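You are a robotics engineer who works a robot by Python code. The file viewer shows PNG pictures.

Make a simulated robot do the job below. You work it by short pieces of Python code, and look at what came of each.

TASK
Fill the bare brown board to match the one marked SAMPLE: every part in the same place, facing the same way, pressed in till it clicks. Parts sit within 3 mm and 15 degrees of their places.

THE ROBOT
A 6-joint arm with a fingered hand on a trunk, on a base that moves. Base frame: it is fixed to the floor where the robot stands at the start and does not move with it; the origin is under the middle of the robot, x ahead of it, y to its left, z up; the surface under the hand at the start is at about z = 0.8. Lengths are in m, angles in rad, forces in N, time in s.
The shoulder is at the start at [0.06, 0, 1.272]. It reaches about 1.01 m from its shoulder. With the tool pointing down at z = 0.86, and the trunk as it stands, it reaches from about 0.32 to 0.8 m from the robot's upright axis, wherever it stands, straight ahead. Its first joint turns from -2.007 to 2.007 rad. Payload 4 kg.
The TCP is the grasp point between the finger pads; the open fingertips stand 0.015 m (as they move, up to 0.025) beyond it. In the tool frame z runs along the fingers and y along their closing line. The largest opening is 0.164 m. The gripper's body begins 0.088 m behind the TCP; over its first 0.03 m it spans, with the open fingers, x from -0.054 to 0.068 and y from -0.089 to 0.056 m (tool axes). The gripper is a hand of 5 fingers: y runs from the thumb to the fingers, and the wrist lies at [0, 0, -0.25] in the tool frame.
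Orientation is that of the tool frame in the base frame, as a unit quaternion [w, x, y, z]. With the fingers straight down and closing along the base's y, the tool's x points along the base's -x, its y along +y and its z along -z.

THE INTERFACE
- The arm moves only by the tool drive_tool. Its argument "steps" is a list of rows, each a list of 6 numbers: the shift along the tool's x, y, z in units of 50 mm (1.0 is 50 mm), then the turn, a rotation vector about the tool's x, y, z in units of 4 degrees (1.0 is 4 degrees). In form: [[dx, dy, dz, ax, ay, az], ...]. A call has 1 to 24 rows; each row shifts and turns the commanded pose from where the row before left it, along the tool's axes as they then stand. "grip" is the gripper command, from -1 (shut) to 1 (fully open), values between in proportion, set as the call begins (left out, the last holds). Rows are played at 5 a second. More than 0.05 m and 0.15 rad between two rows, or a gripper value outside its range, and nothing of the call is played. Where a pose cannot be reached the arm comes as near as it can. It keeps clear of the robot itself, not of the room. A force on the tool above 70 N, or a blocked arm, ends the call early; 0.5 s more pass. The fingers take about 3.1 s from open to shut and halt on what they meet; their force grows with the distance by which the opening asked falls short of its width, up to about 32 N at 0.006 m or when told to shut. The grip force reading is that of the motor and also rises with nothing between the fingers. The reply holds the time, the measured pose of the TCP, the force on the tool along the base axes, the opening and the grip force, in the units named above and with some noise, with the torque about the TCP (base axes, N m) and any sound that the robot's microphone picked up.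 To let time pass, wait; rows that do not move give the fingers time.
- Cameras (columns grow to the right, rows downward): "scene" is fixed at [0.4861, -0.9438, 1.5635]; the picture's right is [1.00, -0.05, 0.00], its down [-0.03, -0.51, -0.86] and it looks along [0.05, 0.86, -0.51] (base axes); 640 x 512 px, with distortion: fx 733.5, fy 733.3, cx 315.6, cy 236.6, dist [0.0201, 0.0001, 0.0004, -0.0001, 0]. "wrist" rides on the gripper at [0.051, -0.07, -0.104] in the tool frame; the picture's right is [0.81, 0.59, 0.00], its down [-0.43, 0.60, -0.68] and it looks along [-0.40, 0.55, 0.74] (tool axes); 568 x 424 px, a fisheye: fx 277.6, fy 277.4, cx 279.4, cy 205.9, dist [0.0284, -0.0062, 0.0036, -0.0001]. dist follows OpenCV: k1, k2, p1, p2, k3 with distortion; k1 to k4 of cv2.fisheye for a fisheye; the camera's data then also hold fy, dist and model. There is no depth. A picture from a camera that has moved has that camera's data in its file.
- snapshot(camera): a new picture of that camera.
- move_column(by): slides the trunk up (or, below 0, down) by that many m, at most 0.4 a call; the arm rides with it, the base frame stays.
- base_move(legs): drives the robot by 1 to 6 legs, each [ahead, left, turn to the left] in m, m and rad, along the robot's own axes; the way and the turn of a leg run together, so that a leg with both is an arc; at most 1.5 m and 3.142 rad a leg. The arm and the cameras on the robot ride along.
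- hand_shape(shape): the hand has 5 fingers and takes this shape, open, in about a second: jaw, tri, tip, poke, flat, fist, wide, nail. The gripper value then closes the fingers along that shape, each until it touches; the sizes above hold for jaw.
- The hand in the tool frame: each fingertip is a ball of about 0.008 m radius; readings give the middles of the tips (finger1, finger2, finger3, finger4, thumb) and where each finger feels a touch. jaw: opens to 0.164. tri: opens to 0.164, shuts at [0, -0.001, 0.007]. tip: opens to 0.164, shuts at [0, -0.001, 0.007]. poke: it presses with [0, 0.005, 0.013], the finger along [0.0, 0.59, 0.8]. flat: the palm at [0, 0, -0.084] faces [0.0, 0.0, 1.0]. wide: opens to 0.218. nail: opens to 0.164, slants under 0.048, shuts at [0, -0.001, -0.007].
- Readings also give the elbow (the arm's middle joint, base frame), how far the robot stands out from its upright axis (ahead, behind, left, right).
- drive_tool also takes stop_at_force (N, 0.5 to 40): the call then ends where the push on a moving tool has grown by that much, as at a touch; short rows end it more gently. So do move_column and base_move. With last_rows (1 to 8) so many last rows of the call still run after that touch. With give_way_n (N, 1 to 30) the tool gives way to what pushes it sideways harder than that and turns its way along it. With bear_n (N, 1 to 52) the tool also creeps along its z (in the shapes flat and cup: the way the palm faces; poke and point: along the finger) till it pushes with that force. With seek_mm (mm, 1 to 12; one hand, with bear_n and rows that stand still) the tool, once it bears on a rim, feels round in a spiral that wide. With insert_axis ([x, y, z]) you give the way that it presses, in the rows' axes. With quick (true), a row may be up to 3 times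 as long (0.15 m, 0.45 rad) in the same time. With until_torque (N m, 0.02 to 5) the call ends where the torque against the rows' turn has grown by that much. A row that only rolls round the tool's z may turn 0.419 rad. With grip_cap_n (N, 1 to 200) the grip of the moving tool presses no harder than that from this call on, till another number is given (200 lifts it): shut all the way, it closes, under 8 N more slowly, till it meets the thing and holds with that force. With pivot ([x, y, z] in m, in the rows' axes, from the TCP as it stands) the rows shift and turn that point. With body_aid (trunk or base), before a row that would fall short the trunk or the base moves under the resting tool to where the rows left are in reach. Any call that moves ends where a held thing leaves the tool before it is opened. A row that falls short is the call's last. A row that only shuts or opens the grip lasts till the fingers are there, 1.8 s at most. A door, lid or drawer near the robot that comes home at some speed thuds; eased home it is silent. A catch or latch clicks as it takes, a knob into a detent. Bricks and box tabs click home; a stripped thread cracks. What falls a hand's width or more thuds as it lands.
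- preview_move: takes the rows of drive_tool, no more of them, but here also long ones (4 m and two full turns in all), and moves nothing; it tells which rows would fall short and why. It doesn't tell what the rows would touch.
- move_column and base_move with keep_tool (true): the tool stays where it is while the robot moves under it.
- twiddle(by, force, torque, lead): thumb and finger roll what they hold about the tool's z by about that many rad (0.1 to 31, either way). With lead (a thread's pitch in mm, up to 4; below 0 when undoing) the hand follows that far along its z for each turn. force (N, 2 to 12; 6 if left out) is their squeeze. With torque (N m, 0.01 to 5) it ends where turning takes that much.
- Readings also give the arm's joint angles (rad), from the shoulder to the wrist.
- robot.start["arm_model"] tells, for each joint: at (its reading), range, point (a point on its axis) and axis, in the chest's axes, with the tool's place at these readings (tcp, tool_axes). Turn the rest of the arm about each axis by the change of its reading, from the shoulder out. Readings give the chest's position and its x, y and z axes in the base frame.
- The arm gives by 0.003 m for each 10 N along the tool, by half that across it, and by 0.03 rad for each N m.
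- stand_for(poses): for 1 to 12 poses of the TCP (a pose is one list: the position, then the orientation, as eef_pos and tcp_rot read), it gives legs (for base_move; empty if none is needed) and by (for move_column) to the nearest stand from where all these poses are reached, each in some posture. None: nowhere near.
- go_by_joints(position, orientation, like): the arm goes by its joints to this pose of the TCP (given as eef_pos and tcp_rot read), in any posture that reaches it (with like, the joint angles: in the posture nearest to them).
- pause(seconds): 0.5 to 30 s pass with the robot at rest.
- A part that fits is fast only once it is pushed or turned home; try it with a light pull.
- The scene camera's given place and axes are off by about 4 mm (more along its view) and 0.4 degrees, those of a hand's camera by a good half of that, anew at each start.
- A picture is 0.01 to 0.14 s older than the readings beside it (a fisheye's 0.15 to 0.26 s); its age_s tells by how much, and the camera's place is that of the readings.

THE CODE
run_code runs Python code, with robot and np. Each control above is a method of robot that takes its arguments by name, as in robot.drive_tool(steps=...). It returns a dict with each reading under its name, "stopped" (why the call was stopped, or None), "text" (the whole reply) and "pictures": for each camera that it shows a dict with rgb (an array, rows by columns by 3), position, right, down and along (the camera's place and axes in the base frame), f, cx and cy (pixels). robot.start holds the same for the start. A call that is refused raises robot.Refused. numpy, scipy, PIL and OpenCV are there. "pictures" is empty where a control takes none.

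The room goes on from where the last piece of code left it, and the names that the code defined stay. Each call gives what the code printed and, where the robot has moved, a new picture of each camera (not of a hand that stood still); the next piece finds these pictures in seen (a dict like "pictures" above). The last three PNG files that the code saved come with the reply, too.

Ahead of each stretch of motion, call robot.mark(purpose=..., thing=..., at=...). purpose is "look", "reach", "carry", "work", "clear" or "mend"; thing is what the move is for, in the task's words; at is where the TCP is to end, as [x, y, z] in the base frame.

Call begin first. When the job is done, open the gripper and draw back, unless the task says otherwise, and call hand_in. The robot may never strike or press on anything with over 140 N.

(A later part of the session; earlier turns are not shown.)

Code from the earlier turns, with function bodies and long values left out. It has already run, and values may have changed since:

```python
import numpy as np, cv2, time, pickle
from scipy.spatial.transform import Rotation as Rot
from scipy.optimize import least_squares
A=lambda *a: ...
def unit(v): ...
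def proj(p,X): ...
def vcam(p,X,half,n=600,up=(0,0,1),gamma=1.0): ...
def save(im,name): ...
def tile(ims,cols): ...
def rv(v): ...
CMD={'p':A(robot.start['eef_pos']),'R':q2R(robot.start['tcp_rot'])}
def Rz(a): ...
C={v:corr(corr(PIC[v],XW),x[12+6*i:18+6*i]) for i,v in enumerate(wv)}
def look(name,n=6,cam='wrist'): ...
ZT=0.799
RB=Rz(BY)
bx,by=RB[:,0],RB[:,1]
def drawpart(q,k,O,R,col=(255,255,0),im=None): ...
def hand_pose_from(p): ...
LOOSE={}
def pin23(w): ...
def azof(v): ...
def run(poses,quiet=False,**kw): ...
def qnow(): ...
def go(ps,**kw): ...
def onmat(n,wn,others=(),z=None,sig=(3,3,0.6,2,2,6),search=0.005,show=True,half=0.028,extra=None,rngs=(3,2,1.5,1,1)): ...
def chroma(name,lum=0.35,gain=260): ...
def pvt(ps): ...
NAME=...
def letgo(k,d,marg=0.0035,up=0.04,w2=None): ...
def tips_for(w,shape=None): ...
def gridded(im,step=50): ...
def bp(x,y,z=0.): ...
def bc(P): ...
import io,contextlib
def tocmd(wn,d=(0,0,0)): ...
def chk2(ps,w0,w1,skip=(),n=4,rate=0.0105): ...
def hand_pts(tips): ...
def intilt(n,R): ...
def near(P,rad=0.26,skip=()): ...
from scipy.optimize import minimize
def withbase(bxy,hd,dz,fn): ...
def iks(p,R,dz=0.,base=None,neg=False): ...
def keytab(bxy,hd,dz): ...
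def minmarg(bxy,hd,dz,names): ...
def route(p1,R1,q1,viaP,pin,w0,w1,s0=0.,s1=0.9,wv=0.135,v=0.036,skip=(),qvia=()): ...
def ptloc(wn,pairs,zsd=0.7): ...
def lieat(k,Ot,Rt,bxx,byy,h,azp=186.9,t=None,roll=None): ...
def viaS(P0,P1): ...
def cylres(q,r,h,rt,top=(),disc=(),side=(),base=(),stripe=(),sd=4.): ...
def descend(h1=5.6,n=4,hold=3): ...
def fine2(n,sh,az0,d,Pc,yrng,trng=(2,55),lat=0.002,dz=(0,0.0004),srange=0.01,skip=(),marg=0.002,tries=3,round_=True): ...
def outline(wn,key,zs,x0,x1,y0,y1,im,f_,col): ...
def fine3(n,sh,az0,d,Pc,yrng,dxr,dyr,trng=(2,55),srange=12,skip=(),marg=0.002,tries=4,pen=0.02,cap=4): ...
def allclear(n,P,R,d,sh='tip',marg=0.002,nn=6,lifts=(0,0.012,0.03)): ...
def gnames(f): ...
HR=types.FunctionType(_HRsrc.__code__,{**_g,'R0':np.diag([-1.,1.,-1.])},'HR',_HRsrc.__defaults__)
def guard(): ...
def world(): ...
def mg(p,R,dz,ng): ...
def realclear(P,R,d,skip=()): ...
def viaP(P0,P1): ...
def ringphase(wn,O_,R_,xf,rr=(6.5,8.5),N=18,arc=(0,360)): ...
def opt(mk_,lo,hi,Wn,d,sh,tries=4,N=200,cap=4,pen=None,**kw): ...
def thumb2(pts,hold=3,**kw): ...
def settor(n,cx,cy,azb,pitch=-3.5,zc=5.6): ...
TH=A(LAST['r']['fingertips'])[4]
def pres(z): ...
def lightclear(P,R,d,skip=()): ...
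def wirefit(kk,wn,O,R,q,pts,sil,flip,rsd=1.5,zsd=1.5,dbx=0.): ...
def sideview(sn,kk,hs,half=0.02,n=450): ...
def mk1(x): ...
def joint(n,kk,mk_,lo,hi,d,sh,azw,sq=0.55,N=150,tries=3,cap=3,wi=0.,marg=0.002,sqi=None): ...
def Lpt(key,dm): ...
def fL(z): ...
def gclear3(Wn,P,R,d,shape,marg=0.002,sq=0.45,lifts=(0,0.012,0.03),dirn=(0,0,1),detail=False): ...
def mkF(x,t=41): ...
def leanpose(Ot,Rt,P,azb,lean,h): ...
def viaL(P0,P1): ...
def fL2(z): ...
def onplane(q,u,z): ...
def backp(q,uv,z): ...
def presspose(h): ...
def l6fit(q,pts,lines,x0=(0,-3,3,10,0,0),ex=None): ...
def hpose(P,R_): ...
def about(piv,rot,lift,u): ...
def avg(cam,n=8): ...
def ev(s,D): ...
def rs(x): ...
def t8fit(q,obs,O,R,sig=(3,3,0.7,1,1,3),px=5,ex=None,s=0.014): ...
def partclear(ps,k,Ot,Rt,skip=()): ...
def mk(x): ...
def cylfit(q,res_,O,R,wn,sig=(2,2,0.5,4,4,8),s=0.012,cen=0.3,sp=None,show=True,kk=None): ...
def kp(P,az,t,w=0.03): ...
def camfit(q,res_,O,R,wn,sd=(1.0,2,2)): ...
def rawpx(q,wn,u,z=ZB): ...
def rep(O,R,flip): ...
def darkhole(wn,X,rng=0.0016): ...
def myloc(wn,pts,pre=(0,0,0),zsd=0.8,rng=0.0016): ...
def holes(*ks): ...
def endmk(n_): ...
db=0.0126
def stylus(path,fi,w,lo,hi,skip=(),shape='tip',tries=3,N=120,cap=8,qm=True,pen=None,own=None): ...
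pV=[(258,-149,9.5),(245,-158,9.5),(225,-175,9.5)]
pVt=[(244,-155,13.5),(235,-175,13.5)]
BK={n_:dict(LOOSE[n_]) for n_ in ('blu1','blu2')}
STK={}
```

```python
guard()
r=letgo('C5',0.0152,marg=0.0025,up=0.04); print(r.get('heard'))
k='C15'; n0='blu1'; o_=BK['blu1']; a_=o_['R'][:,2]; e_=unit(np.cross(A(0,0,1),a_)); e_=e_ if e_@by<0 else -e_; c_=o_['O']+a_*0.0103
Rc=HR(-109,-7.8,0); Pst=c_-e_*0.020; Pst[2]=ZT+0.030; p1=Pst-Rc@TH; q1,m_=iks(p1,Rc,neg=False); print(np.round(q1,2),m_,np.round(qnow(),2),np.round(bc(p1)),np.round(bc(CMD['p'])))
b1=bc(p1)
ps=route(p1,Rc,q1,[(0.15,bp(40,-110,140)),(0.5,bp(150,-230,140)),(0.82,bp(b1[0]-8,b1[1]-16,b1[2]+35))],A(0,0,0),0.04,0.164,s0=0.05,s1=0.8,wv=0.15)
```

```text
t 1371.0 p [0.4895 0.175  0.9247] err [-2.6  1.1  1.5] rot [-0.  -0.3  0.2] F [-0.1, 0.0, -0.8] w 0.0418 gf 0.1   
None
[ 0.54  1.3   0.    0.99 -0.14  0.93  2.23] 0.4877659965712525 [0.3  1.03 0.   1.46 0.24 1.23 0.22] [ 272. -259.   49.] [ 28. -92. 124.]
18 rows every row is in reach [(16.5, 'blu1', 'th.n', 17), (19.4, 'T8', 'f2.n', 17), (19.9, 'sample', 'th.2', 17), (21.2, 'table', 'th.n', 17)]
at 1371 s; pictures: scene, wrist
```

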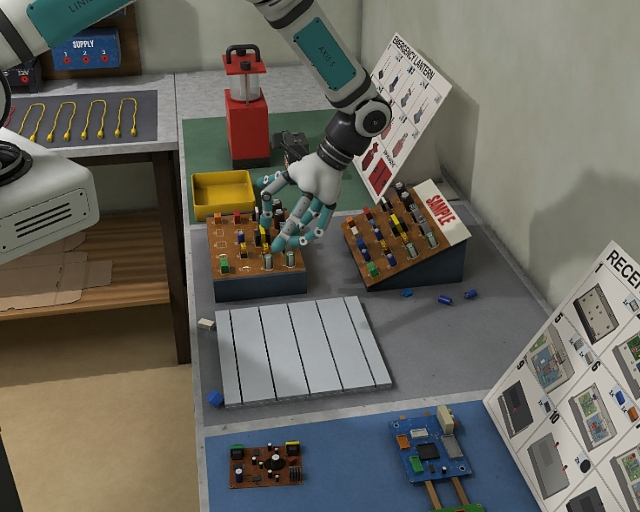

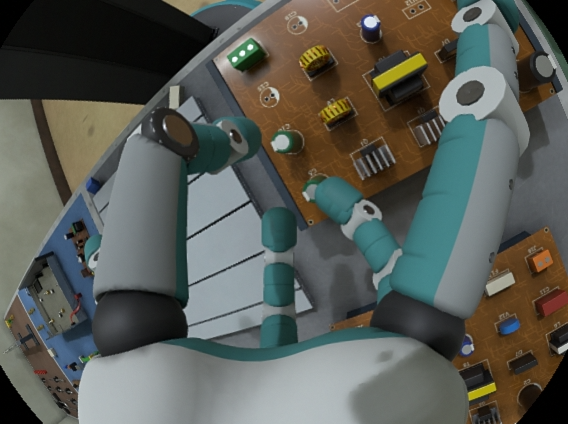

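```python
guard()
for n_ in ('T8','grn2'): LOOSE.pop(n_,None)
robot.mark(purpose='reach',thing=NAME[k],at=list(p1))
r=go(ps+[ps[-1]]*2,grip=1.0,grip_cap_n=200)
look('W259',10); tocmd('W259'); look('S125',8,'scene')
hp,hR=hand_pose_from(C['W259']); T_=hp+A(r['fingertips'])@hR.T; print(np.round(bc(T_[4]),1),np.round(A(r['fingertips'])[4]*1e3,1))
ims=[]
for n_ in ('blu1','blu2'): ims+=onmat(n_,chroma('W259'),[],sig=(3,3,0.4,1,1,4),show=False,half=0.025,search=0.004)
save(tile(ims,4),'a.png')
```

```text
t 1375.1 p [0.7518 0.0376 0.8505] err [-2.2  0.5  2.4] rot [-0.3  0.   0.1] F [0.43, 0.68, 0.14] w 0.164 gf 0.0   
  q [0.543, 1.285, 0.0, 1.019, -0.147, 0.916, 2.238]
moved [ 2.8 -1.7 -0.2] [0. 0. 0.]
[ 310.5 -179.    29.5] [ -0.2 -91.    6.9]
blu1 centre [0.7749 0.1027 0.805 ] moved [ 3.1 -1.4  0.1] az 143.7 pitch -0.3 roll -0.7 score 0.65
blu2 centre [0.822  0.1183 0.8048] moved [0. 0. 0.] az -156.2 pitch -3.3 roll -0.5 score -0.08
at 1375 s; pictures: scene, wrist, a.png
```

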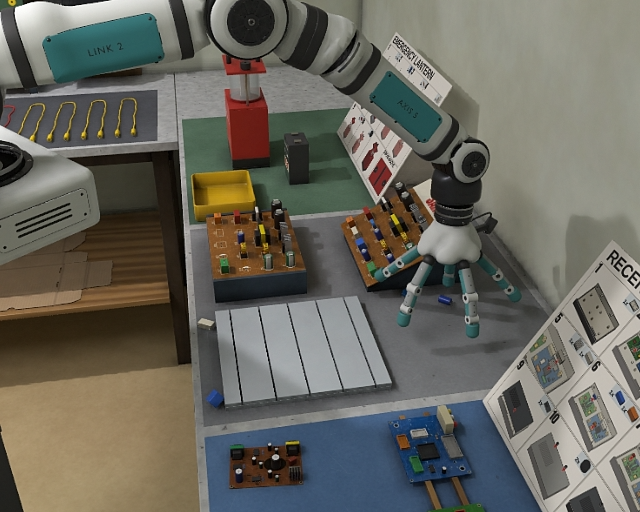

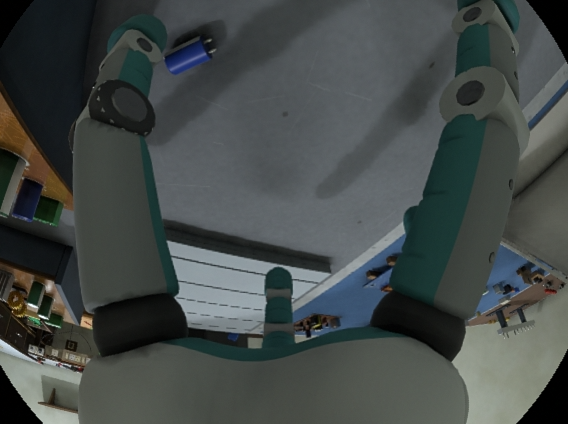

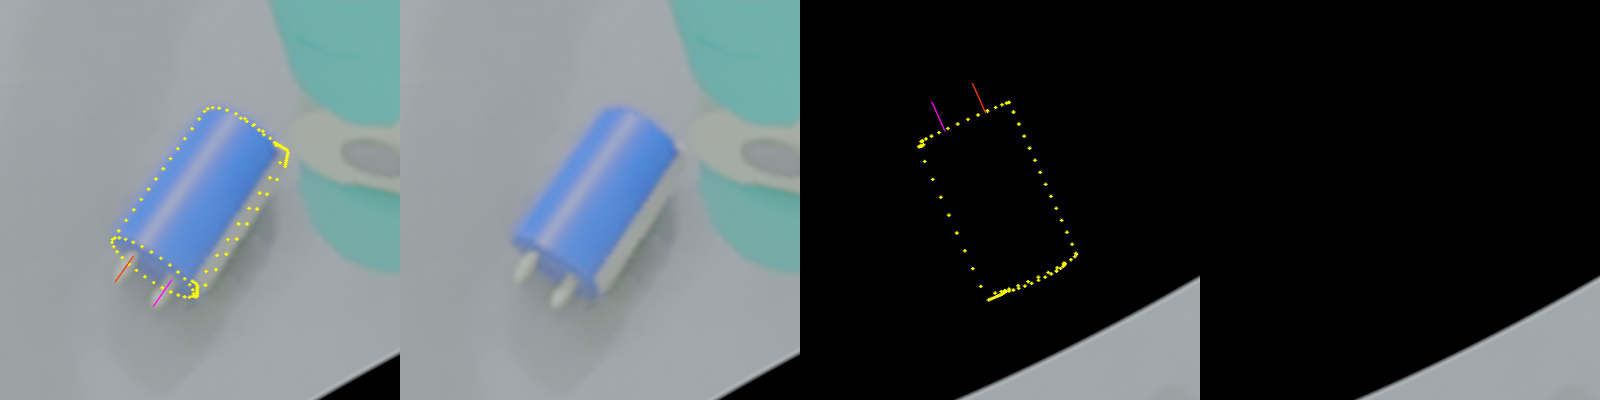

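```python
guard()
LOOSE['blu2']=dict(BK['blu2'])
o=LOOSE['blu1']; a_=o['R'][:,2]; e_=unit(np.cross(A(0,0,1),a_)); e_=e_ if e_@by<0 else -e_; c1=o['O']+a_*0.0103; TH=A(r['fingertips'])[4]*A(0,1,1)
def stroke(c_,e_,lst,hold=2,**kw):
    ps=[]
    for s_,z_ in lst:
        P_=c_+e_*s_/1e3; P_[2]=ZT+z_/1e3; ps.append((P_-Rc@TH,Rc))
    robot.mark(purpose='work',thing=NAME[k],at=list(ps[-1][0])); return run(ps+[ps[-1]]*hold,**kw)
r=stroke(c1,e_,[(-20,24),(-19.5,16),(-18.5,11),(-16.5,9.7),(-13,9.7),(-9,9.7),(-5,9.7),(-1,9.7),(2.5,9.7),(4.5,9.7),(5.3,9.7)],stop_at_force=4); print(r['stopped'],r.get('touch'))
look('W260',6); tocmd('W260'); X=c1+e_*0.02; q=vcam(C['W260'],X,0.035,800,gamma=0.7); QQ=q; im=drawpart(q,'C13',o['O']+e_*0.0198,o['R']@Rz(180)); save(tile([q['rgb'],im],2),'a.png')
```

```text
t 1378.1 p [0.7418 0.0141 0.8289] err [-1.2  0.2  1. ] rot [-0.3  0.   0.2] F [-0.47, 0.09, 0.22] w 0.164 gf 0.0   
None None
moved [ 0.6 -1.3 -1.8] [0. 0. 0.]
at 1378 s; pictures: scene, wrist, a.png
```

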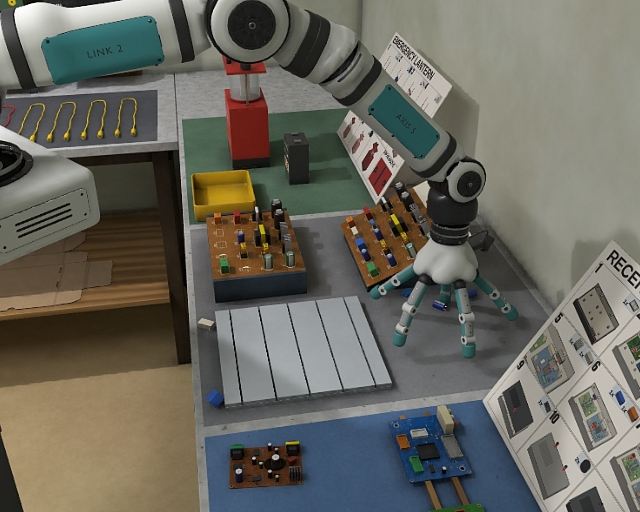

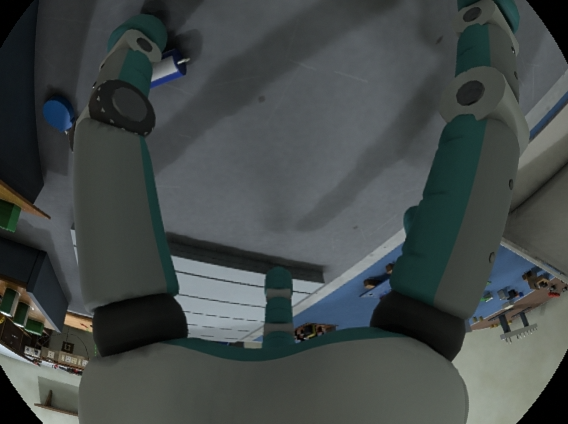

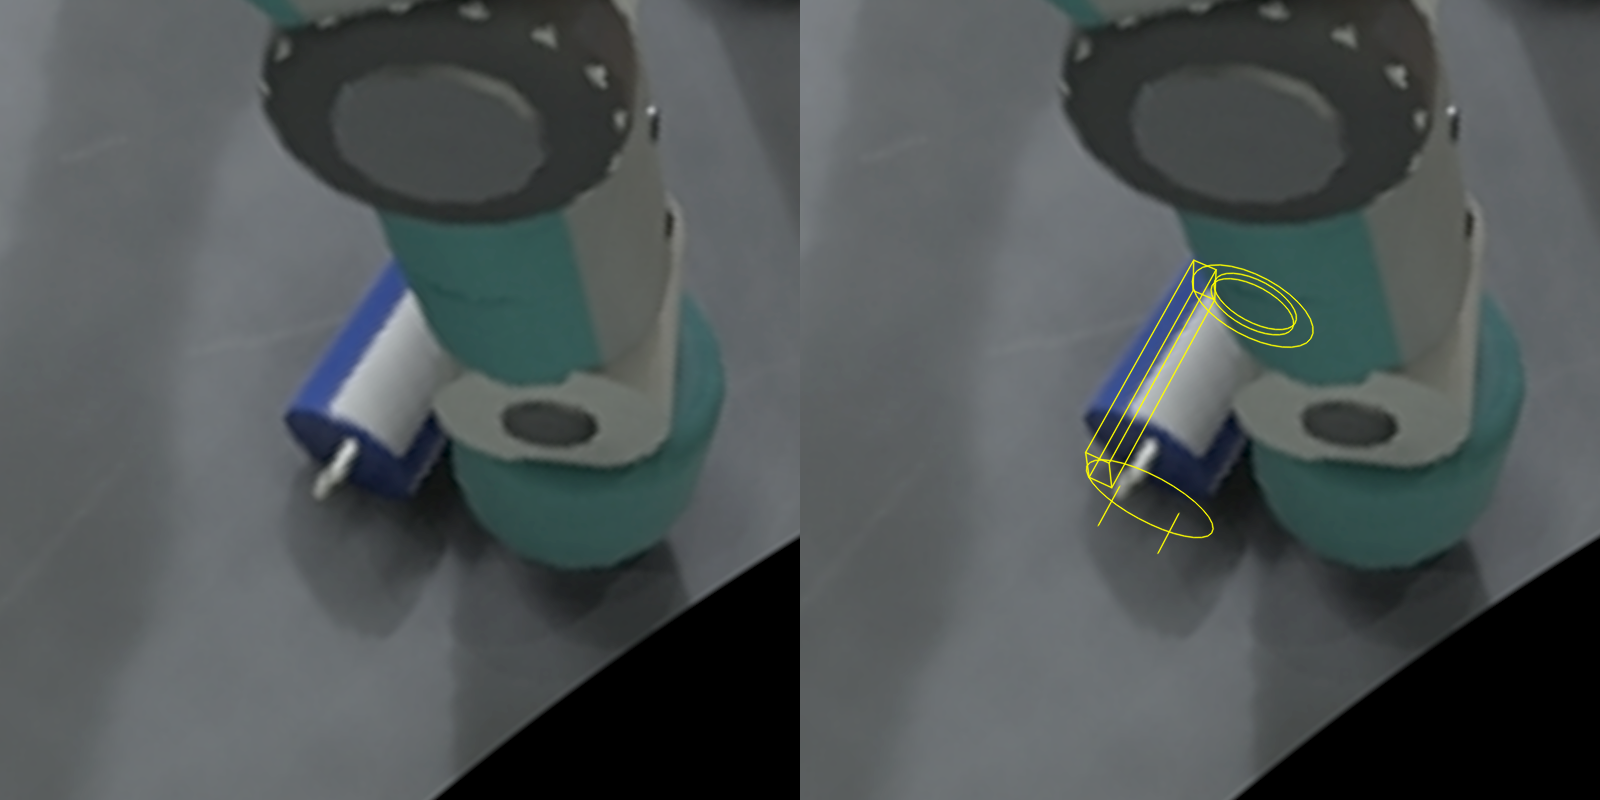

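```python
guard()
ps=[]
for s_,t_ in ((8,0.5),(12,1.2),(16,2),(20,2.7),(24,3.2),(26.5,3.5),(27.3,3.5)):
    P_=c1+e_*s_/1e3+a_*t_/1e3; P_[2]=ZT+0.0097; ps.append((P_-Rc@TH,Rc))
robot.mark(purpose='work',thing=NAME[k],at=list(ps[-1][0])); r=run(ps+[ps[-1]]*2,stop_at_force=4); print(r['stopped'],r.get('touch'))
look('W261',6); tocmd('W261'); look('S126',8,'scene'); X=c1+e_*0.042+a_*0.005; q=vcam(C['W261'],X,0.025,800,gamma=0.7); QQ=q; save(tile([gridded(q['rgb']),vcam(C['S126'],X,0.025,800,gamma=0.7)['rgb']],2),'a.png')
```

```text
t 1380.1 p [ 0.7249 -0.0013  0.8303] err [-2.3  0.5  2.4] rot [-0.2  0.   0.2] F [-0.12, 0.1, 0.31] w 0.164 gf 0.1   
None None
moved [ 2.2 -1.1 -2. ] [0. 0. 0.]
at 1380 s; pictures: scene, wrist, a.png
```

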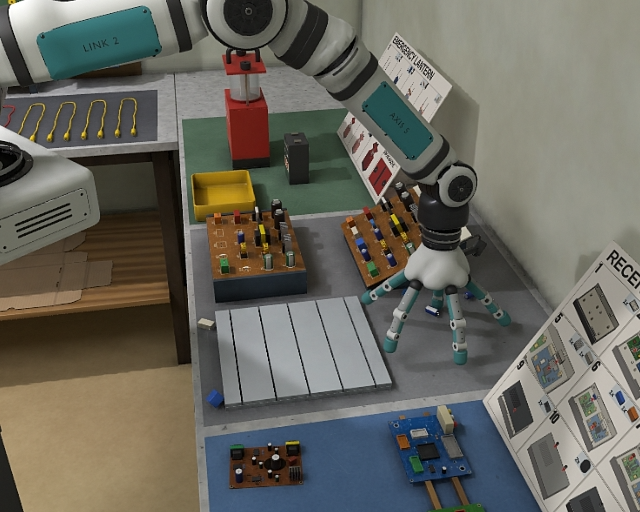

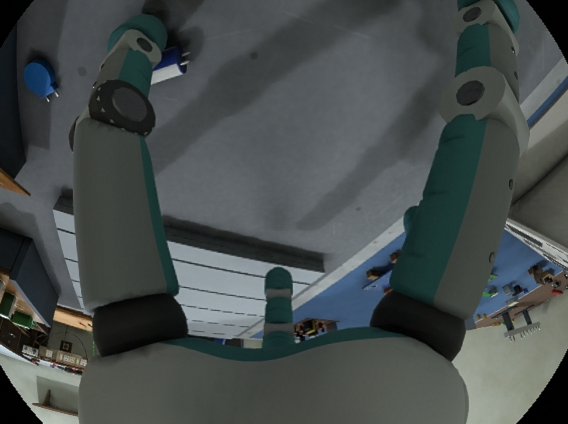

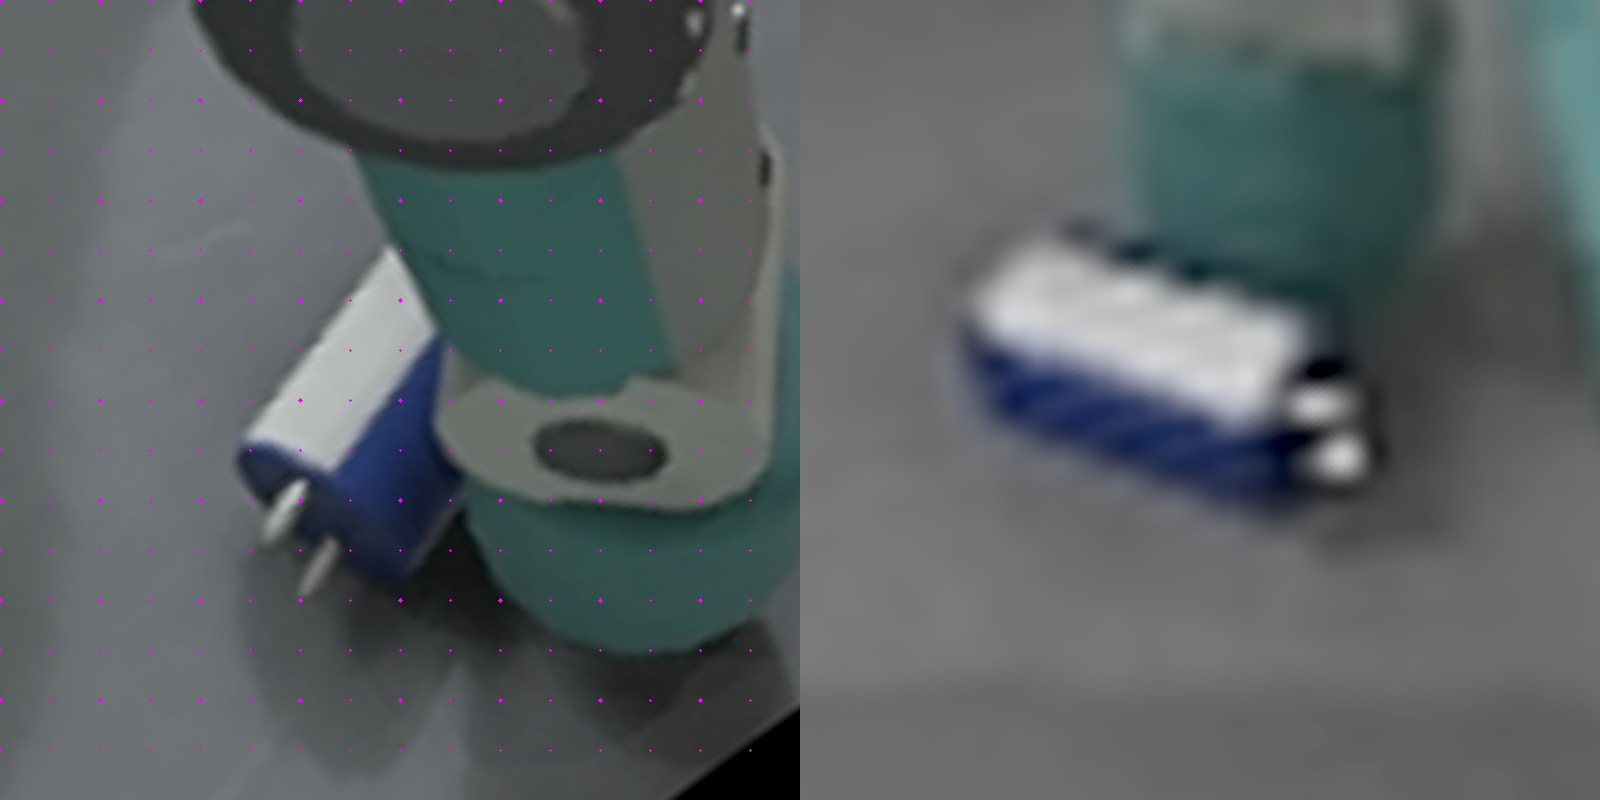

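```python
guard()
def capfit(q,pts,res0,O,R,sig=(4,4,0.7,10,40),px=5):
    c0=O+R[:,2]*0.0103
    def fn(x):
        Rr=Rz(x[3])@R@Rz(x[4]); return c0+RB@x[:3]/1e3-Rr[:,2]*0.0103,Rr
    def rs(x):
        O_,R_=fn(x); return np.r_[((proj(q,O_+A([p_ for p_,_ in pts])/1e3@R_.T)-A([u_ for _,u_ in pts]))/px).ravel(),res0(O_,R_) if res0 else [],x/A(sig)]
    so=least_squares(rs,np.zeros(5)); O_,R_=fn(so.x); print('moved',np.round(so.x,1),'res',np.round(so.fun[:-5],1)); a=R_[:,2]; e=unit(np.cross(A(0,0,1),a))
    print('centre',np.round(bc(O_+a*0.0103),1),'az %.1f'%azof(a),'stripe elev %.1f'%np.degrees(np.arctan2(R_[2,1],R_[:,1]@e)),'(from the left of the top direction)'); return O_,R_
a_=o['R'][:,2]; O0_=o['O']+e_*0.042+a_*0.007; O0_[2]=ZT+0.0063
cands=[o['R']@Rz(s_*115) for s_ in (1,-1)]; R0_=max(cands,key=lambda R_:R_[2,1])
pts=[((0,2.8,-4),(268,543)),((0,-2.8,-4),(305,592)),((0,2.8,0),(303,483)),((0,-2.8,0),(335,540))]
res0=cylres(QQ,6.3,21.3,4.4,base=[(238,460),(405,580),(330,472),(280,445)],side=[(300,360),(385,250),(450,515)])
O1,R1=capfit(QQ,pts,res0,O0_,R0_); save(drawpart(QQ,'C13',O1,R1),'a.png')
Tt=CMD['p']+Rc@TH; print('thumb rel centre (push dir, axis, z)',np.round(A([(Tt-O1)@unit(np.cross(A(0,0,1),R1[:,2])),(Tt-O1)@R1[:,2]-0.0103,(Tt-O1)[2]])*1e3,1))
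```

```text
moved [ 1.  -0.3  0.4 -7.1 -0.1] res [ 0.1 -0.9 -0.1 -0.6  0.5  0.6  1.  -0.5  0.3 -1.3 -0.8 -1.4 -1.1 -0.1  0.6]
centre [ 268.1 -223.1    6.7] az 136.6 stripe elev 65.6 (from the left of the top direction)
thumb rel centre (push dir, axis, z) [-14.4  -0.8   3. ]
at 1380 s; pictures: a.png
```

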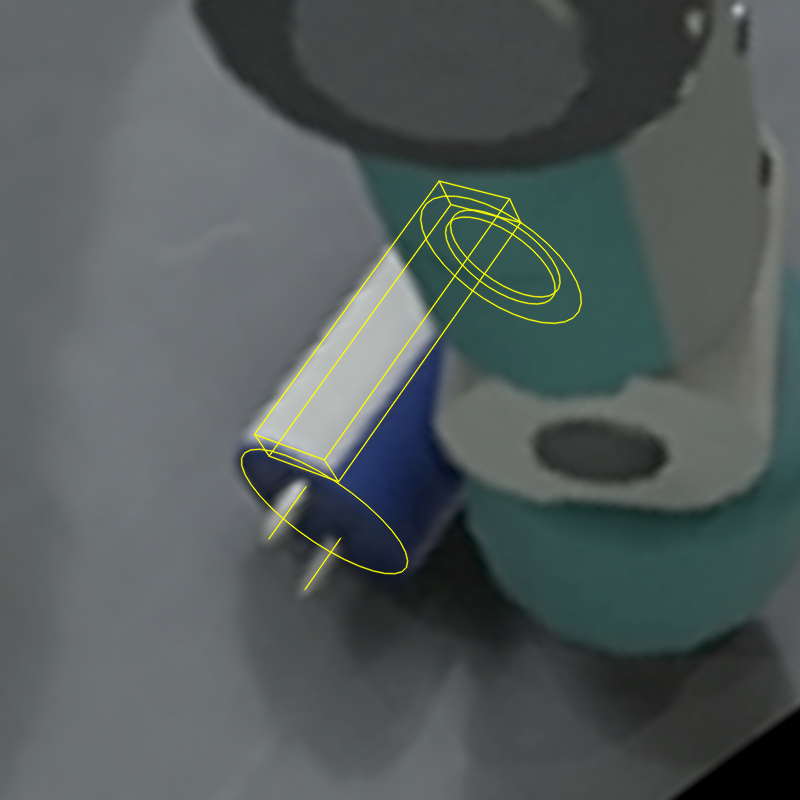

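```python
guard()
def rollstroke(O1,R1,phi,th0=12.,n=5,hold=2,sgn=1):
    e=sgn*unit(np.cross(A(0,0,1),R1[:,2])); pc=CMD['p'].copy(); ps=[]
    for u in np.sin(np.arange(1,n+1)/n*np.pi/2):
        f_=np.radians(phi*u); th=np.radians(th0)+f_/2.35; ps.append((pc+e*(6.3*f_+14.7*(np.cos(np.radians(th0))-np.cos(th)))/1e3+A(0,0,14.7*(np.sin(th)-np.sin(np.radians(th0)))/1e3),CMD['R']))
    robot.mark(purpose='work',thing=NAME[k],at=list(ps[-1][0])); return run(ps+[ps[-1]]*hold,stop_at_force=4),e
r,e2=rollstroke(O1,R1,62)
look('W262',6); tocmd('W262'); look('S127',8,'scene'); X=O1+R1[:,2]*0.008+e2*0.007; q=vcam(C['W262'],X,0.025,800,gamma=0.7); QQ=q; save(tile([gridded(q['rgb']),vcam(C['S127'],X,0.025,800,gamma=0.7)['rgb']],2),'a.png')
```

```text
t 1381.7 p [ 0.7192 -0.0079  0.8369] err [-1.3  0.9  2.9] rot [-0.2  0.   0.2] F [0.61, 0.26, 0.1] w 0.164 gf 0.1   
moved [ 1.1 -1.4 -2. ] [ 0. -0.  0.]
at 1382 s; pictures: scene, wrist, a.png
```

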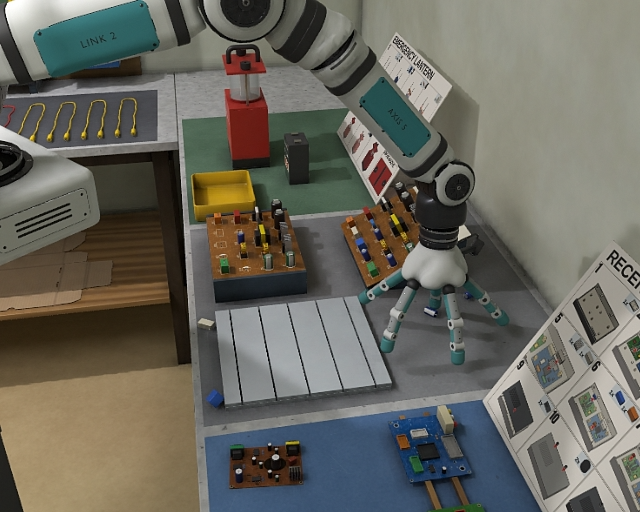

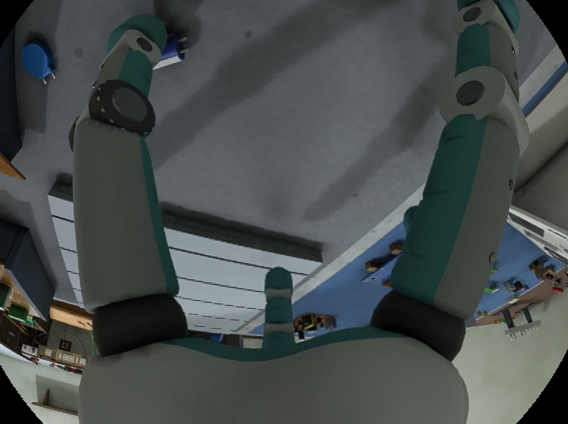

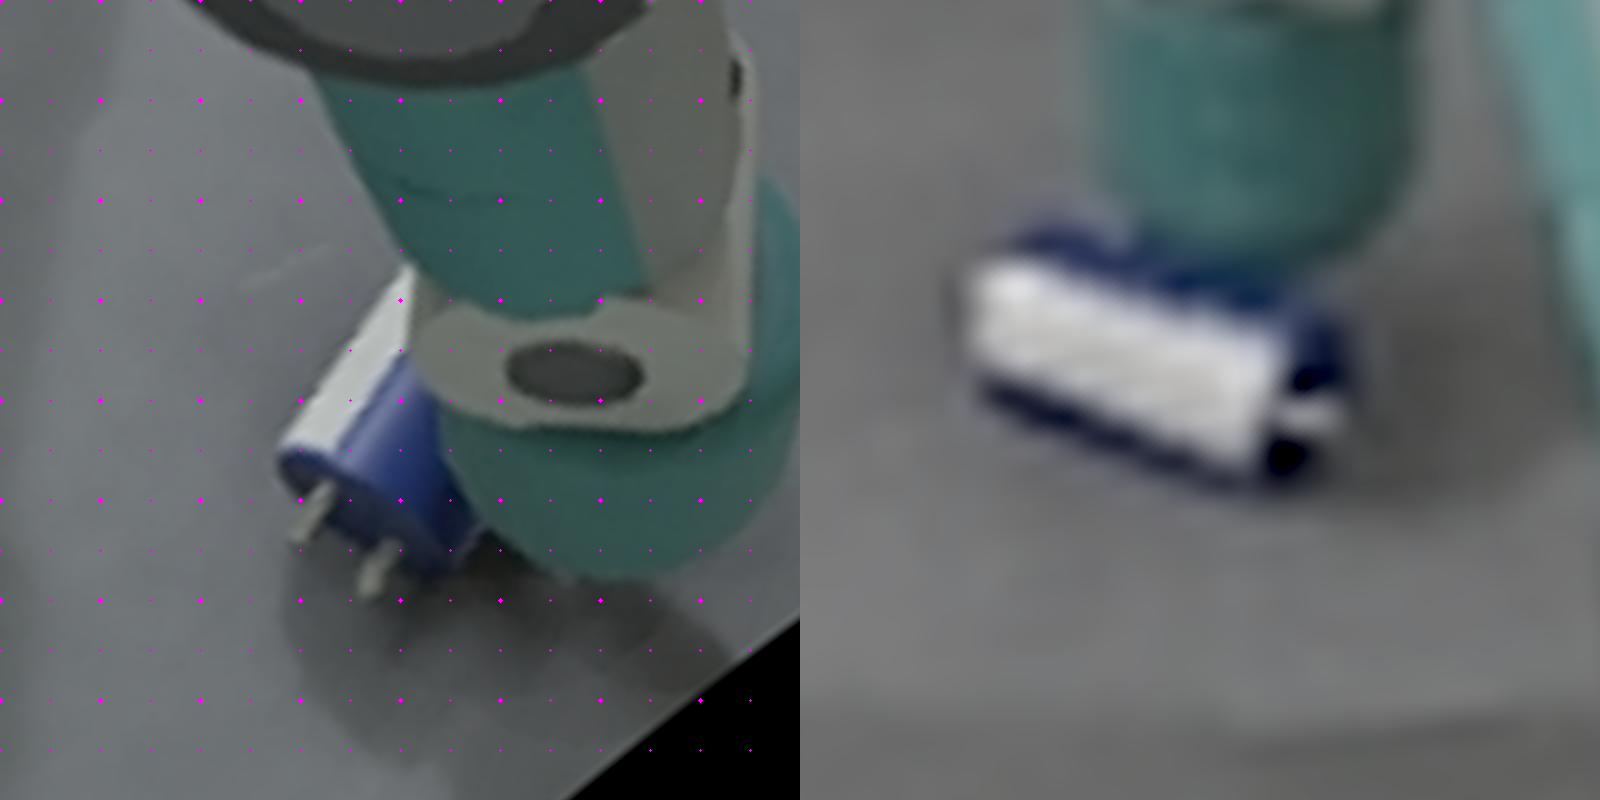

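```python
guard()
pts=[((0,2.8,-4),(297,540)),((0,-2.8,-4),(365,597)),((0,2.8,0),(330,483)),((0,-2.8,0),(395,540))]
res0=cylres(QQ,6.3,21.3,4.4,base=[(278,465),(452,572),(335,457),(295,447)],side=[(340,360),(405,268),(478,530)])
O2,R2=capfit(QQ,pts,res0,O1+e2*0.005,R1); save(drawpart(QQ,'C13',O2,R2),'a.png')
Tt=CMD['p']+Rc@TH; print('thumb rel centre (push dir, axis, z)',np.round(A([(Tt-O2)@unit(np.cross(A(0,0,1),R2[:,2])),(Tt-O2)@R2[:,2]-0.0103,(Tt-O2)[2]])*1e3,1))
```

```text
moved [ -0.1   0.4   0.3  -0.7 -31.1] res [ 0.  -0.4 -0.3 -0.8  0.4  0.3  0.5 -0.   0.  -0.6 -0.6 -0.6 -0.6  0.   0.4]
centre [ 264.2 -226.     7. ] az 135.9 stripe elev 34.5 (from the left of the top direction)
thumb rel centre (push dir, axis, z) [-9.6 -1.   8.7]
at 1382 s; pictures: a.png
```

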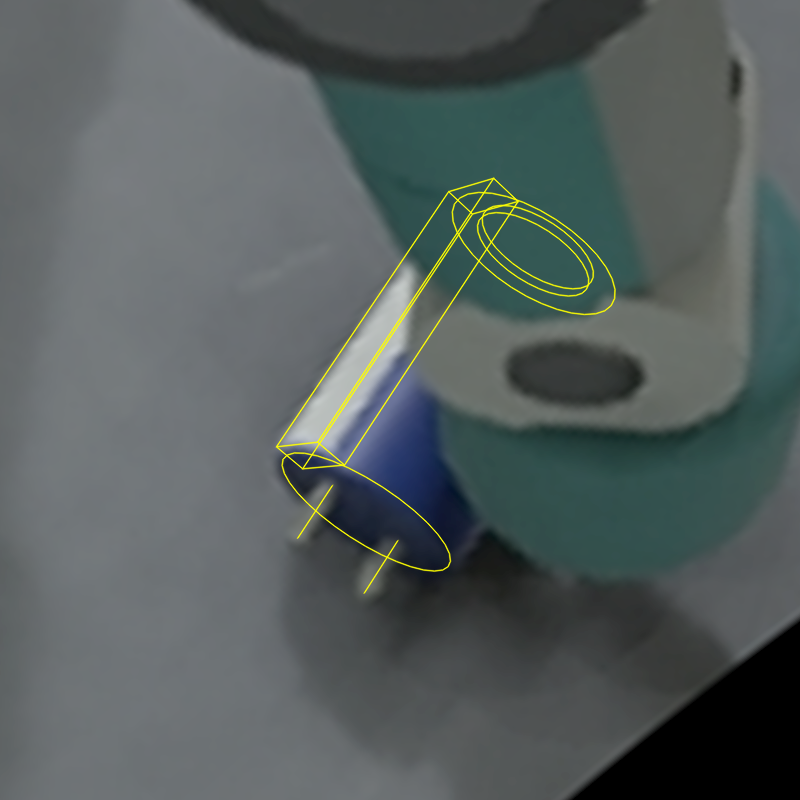

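```python
guard()
pc=CMD['p'].copy(); e2=unit(np.cross(A(0,0,1),R2[:,2]))
ps=[(pc+e2*0.0068*u+A(0,0,0.0016*u),Rc) for u in (0.35,0.7,0.92,1)]
robot.mark(purpose='work',thing=NAME[k],at=list(ps[-1][0])); r=run(ps+[ps[-1]]*2,stop_at_force=4)
look('W263',6); tocmd('W263'); look('S128',8,'scene'); X=O2+R2[:,2]*0.008+e2*0.005; q=vcam(C['W263'],X,0.025,800,gamma=0.7); QQ=q; save(tile([gridded(q['rgb']),vcam(C['S128'],X,0.025,800,gamma=0.7)['rgb']],2),'a.png')
```

```text
t 1383.1 p [ 0.7145 -0.0135  0.8353] err [-1.3  0.2 -0.3] rot [-0.2  0.   0.2] F [-0.11, 0.29, 0.18] w 0.1633 gf 0.1   {5: [-2.6, -87.0, 12.9]}
moved [ 0.9 -2.5  0.2] [0. 0. 0.]
at 1383 s; pictures: scene, wrist, a.png
```

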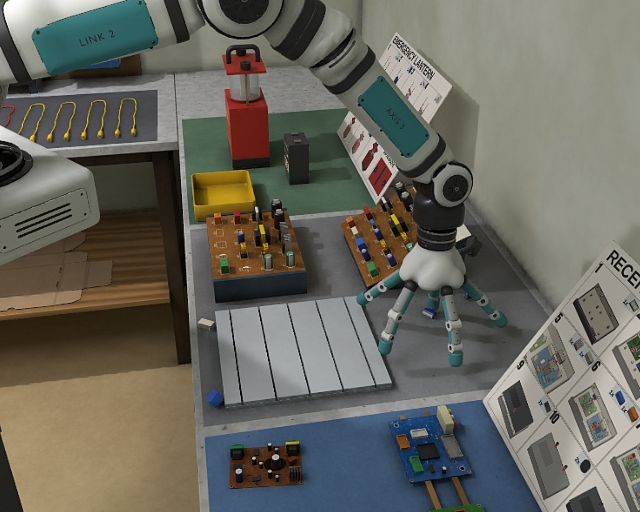

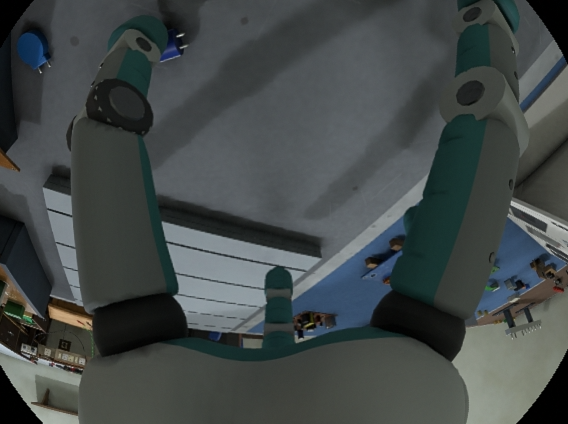

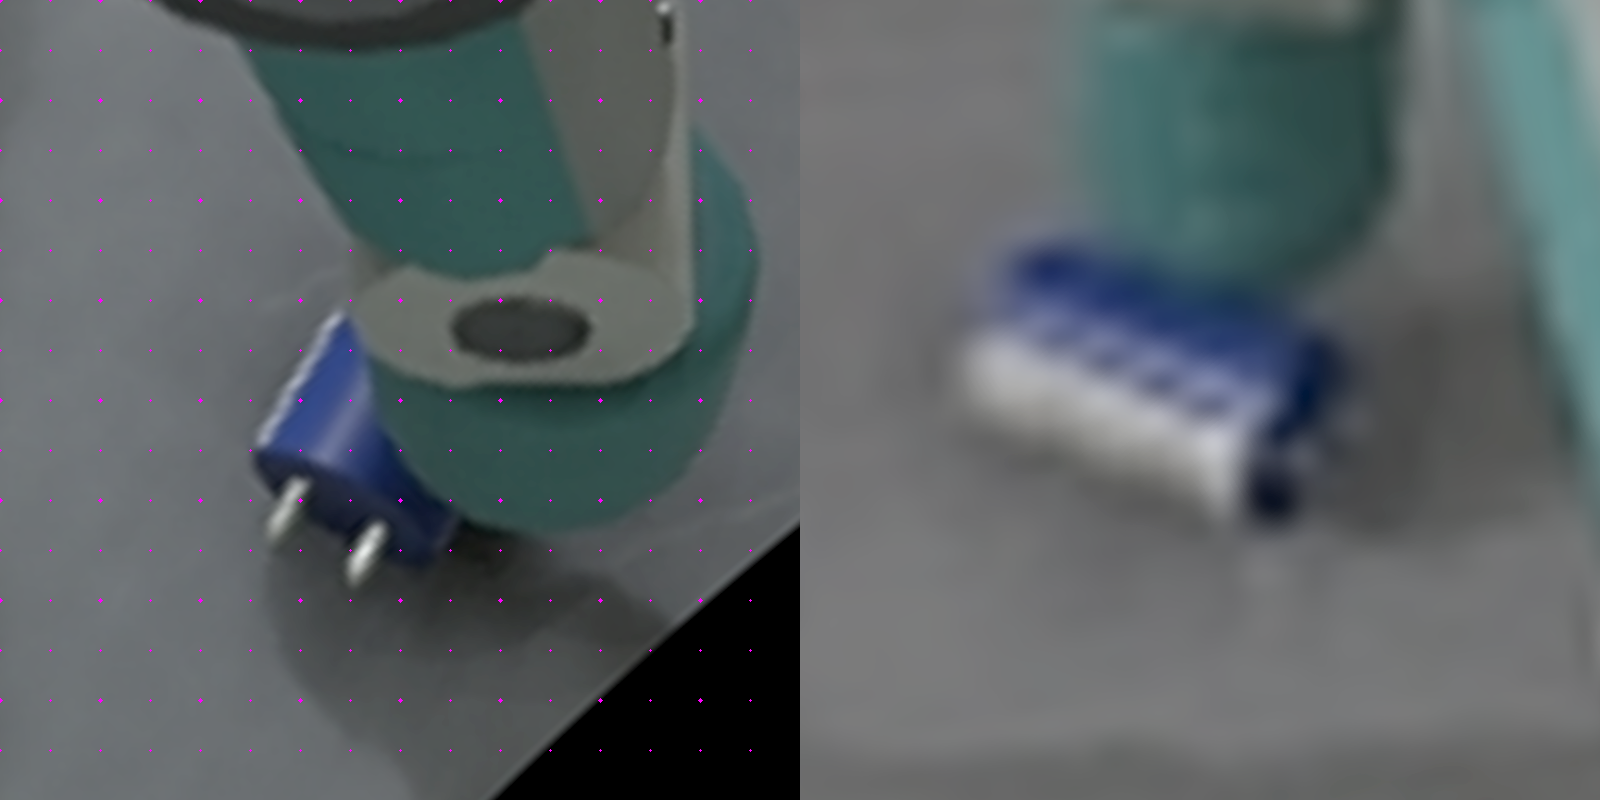

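```python
guard()
pts=[((0,2.8,-4),(272,545)),((0,-2.8,-4),(352,583)),((0,2.8,0),(303,482)),((0,-2.8,0),(382,523))]
res0=cylres(QQ,6.3,21.3,4.4,base=[(252,455),(430,565),(330,468),(385,500)],side=[(290,385),(335,312),(455,530)])
O3,R3=capfit(QQ,pts,res0,O2+e2*0.004,R2); save(drawpart(QQ,'C13',O3,R3),'a.png'); LOOSE['blu1'].update(O=O3,R=R3)
o_=LOOSE['blu1']; a_=o_['R'][:,2]; Wn=near(o_['O'],0.3,('blu1','table')); az0_=azof(a_)
def mk_(x):
    P_=o_['O']+a_*x[3]/1e3; P_[2]=ZT+0.0095; return P_,HR(az0_+x[0],x[1],x[2])
for tl in (14,22,28):
    x,P_,R_=opt(mk_,(-12,tl,-4,9),(12,tl+8,4,13),Wn,db+0.001,'tip',pen=lambda x:0.08*abs(x[0])+0.03*x[1]+0.2*abs(x[2]),marg=0.003,cap=6,tries=1,N=40)
```

```text
moved [ -0.5  -0.6   0.3  -0.2 -32.5] res [-0.3 -0.4  0.1  0.3 -0.3  1.2  0.2  1.1 -0.4 -0.9  0.4  0.7 -0.9 -0.3  1.6]
centre [ 260.6 -229.1    7.3] az 135.7 stripe elev 2.0 (from the left of the top direction)
tip [-0.  14.  -0.   9.7] [ 261.  -229.6    9.5] [(9.8, 'sample', 'f3.2'), (10.1, 'mat', 'idle'), (22.3, 'blu2', 'f4.0s'), (26.8, 'sC10', 'f3.2'), (28.4, 'stand', 'body.0s')]
tip [ 0.  22.  -1.1  9. ] [ 261.4 -230.1    9.5] [(6.0, 'sample', 'f3.2s'), (15.0, 'mat', 'idle'), (21.9, 'sC10', 'f3.2s'), (26.5, 'V12', 'f3.1s'), (26.9, 'stand', 'body.0')]
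tip [10.5 28.  -2.3  9. ] [ 261.4 -230.1    9.5] [(6.0, 'sample', 'f3.2'), (18.6, 'mat', 'idle'), (20.7, 'V12', 'f3.1s'), (22.6, 'sC10', 'f3.2'), (27.9, 'stand', 'f3.2s')]
at 1383 s; pictures: a.png
```

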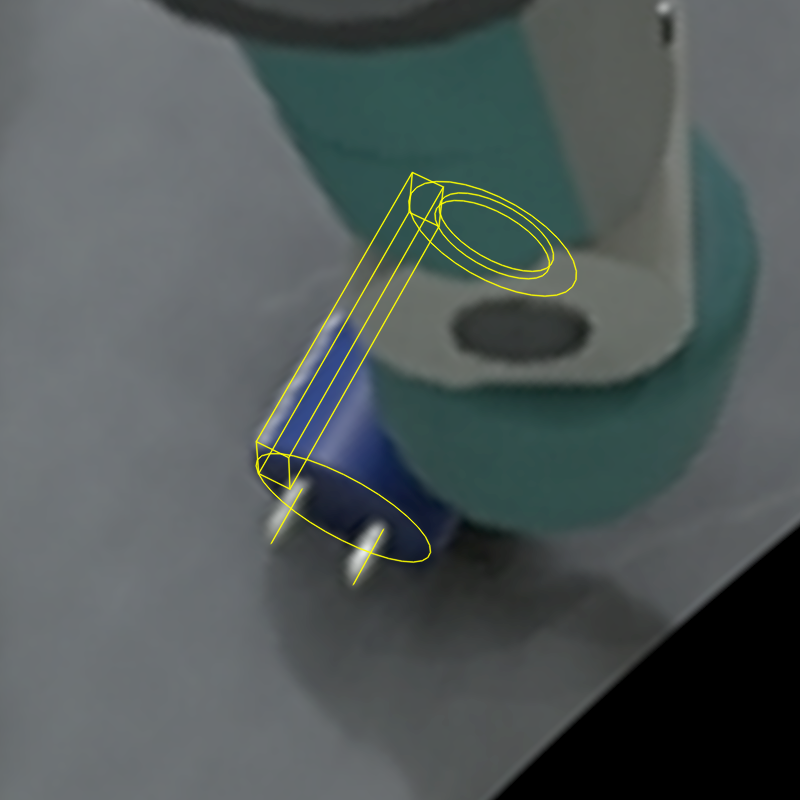

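```python
guard()
k='C19'; o=LOOSE['blu2']; o['O']=BK['blu2']['O']+A(0.003,-0.0014,0); a_=o['R'][:,2]; e_=unit(np.cross(A(0,0,1),a_)); c2=o['O']+a_*0.0103
Pst=c2-e_*0.0195-a_*0.002; Pst[2]=ZT+0.027; T0=CMD['p']+Rc@TH; print(np.round(bc(T0)),np.round(bc(Pst)))
Rn=HR(-107,-7.5,0); ps=[]
for u,h in ((0.0,0.005),(0.06,0.013),(0.28,0.018),(0.58,0.017),(0.85,0.010),(0.97,0.003),(1,0)):
    P_=T0+(Pst-T0)*u; P_[2]=max(P_[2],T0[2])+h if u<0.8 else Pst[2]+h*0.6; Ru=rv(Rot.from_matrix(Rn@Rc.T).as_rotvec()*u)@Rc; ps.append((P_-Ru@TH,Ru))
print(chk2(ps,0.164,0.164,n=5),pvt(ps))
Rc=Rn; robot.mark(purpose='reach',thing=NAME[k],at=list(ps[-1][0])); r=run(ps+[ps[-1]]*2)
look('W264',8); tocmd('W264'); look('S129',8,'scene')
ims=onmat('blu2',chroma('W264'),[],sig=(3,3,0.4,1,1,4),show=False,half=0.025,search=0.004); save(tile(ims,2),'a.png')
```

```text
[ 267. -225.   17.] [ 349. -169.   27.]
[(1.3, 'blu1', 'th.n', 0), (7.4, 'sample', 'f4.0', 6), (12.9, 'blu2', 'th.n', 6), (13.7, 'table', 'th.n', 0), (20.9, 'plate', 'f3.n', 0)] every row is in reach
t 1385.0 p [0.7917 0.0508 0.849 ] err [-1.5  0.5  4.3] rot [-0.   0.2  0. ] F [-0.16, 0.14, -0.23] w 0.1633 gf 0.1   
moved [ 1.4 -2.6 -0.7] [0. 0. 0.]
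blu2 centre [0.8235 0.1166 0.8048] moved [-1.5 -0.3 -0.1] az -154.6 pitch -2.8 roll -0.5 score 0.71
at 1385 s; pictures: scene, wrist, a.png
```

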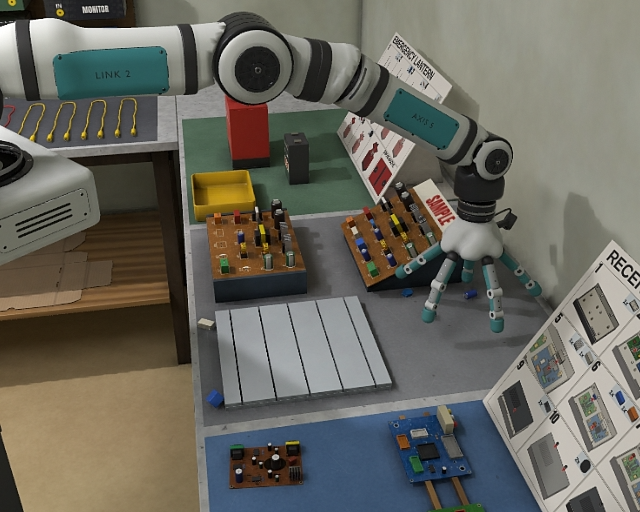

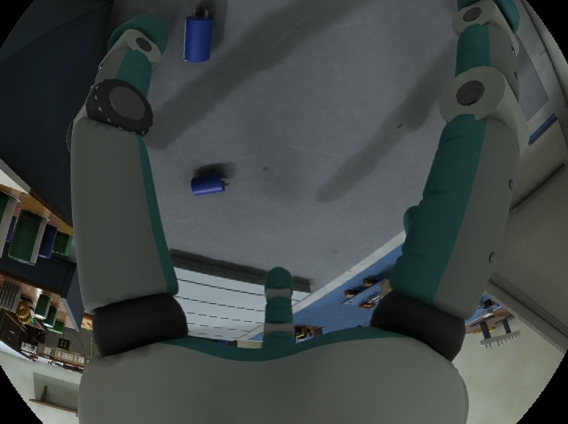

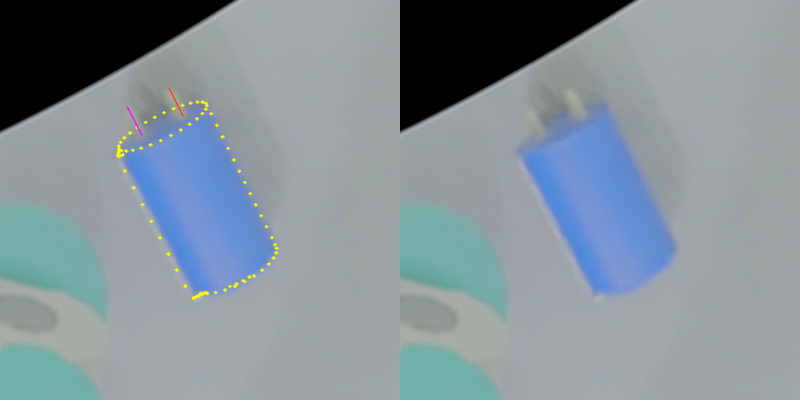

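```python
guard()
a_=unit(o['R'][:,2]*A(1,1,0)); e_=unit(np.cross(A(0,0,1),a_)); c2=o['O']+o['R'][:,2]*0.0103
r=stroke(c2-a_*0.0025,e_,[(-19.5,21),(-19,14),(-18,10.5),(-16,9.2),(-12.5,9.2),(-8.5,9.2),(-4.5,9.2),(-0.5,9.2),(3.5,9.2),(6.5,9.2),(7.5,9.2)],stop_at_force=4); print(r['stopped'],r.get('touch'))
look('W265',6); tocmd('W265'); look('S130',8,'scene'); X=c2+e_*0.022; q=vcam(C['W265'],X,0.025,800,gamma=0.7); QQ=q; save(tile([gridded(q['rgb']),vcam(C['S130'],X,0.025,800,gamma=0.7)['rgb']],2),'a.png')
```

```text
t 1388.7 p [0.802  0.0265 0.8299] err [-1.2  0.9  3. ] rot [-0.1  0.1  0.1] F [0.08, -0.06, -0.1] w 0.1633 gf 0.1   
None None
moved [ 2.7 -2.7 -1.3] [0. 0. 0.]
at 1389 s; pictures: scene, wrist, a.png
```

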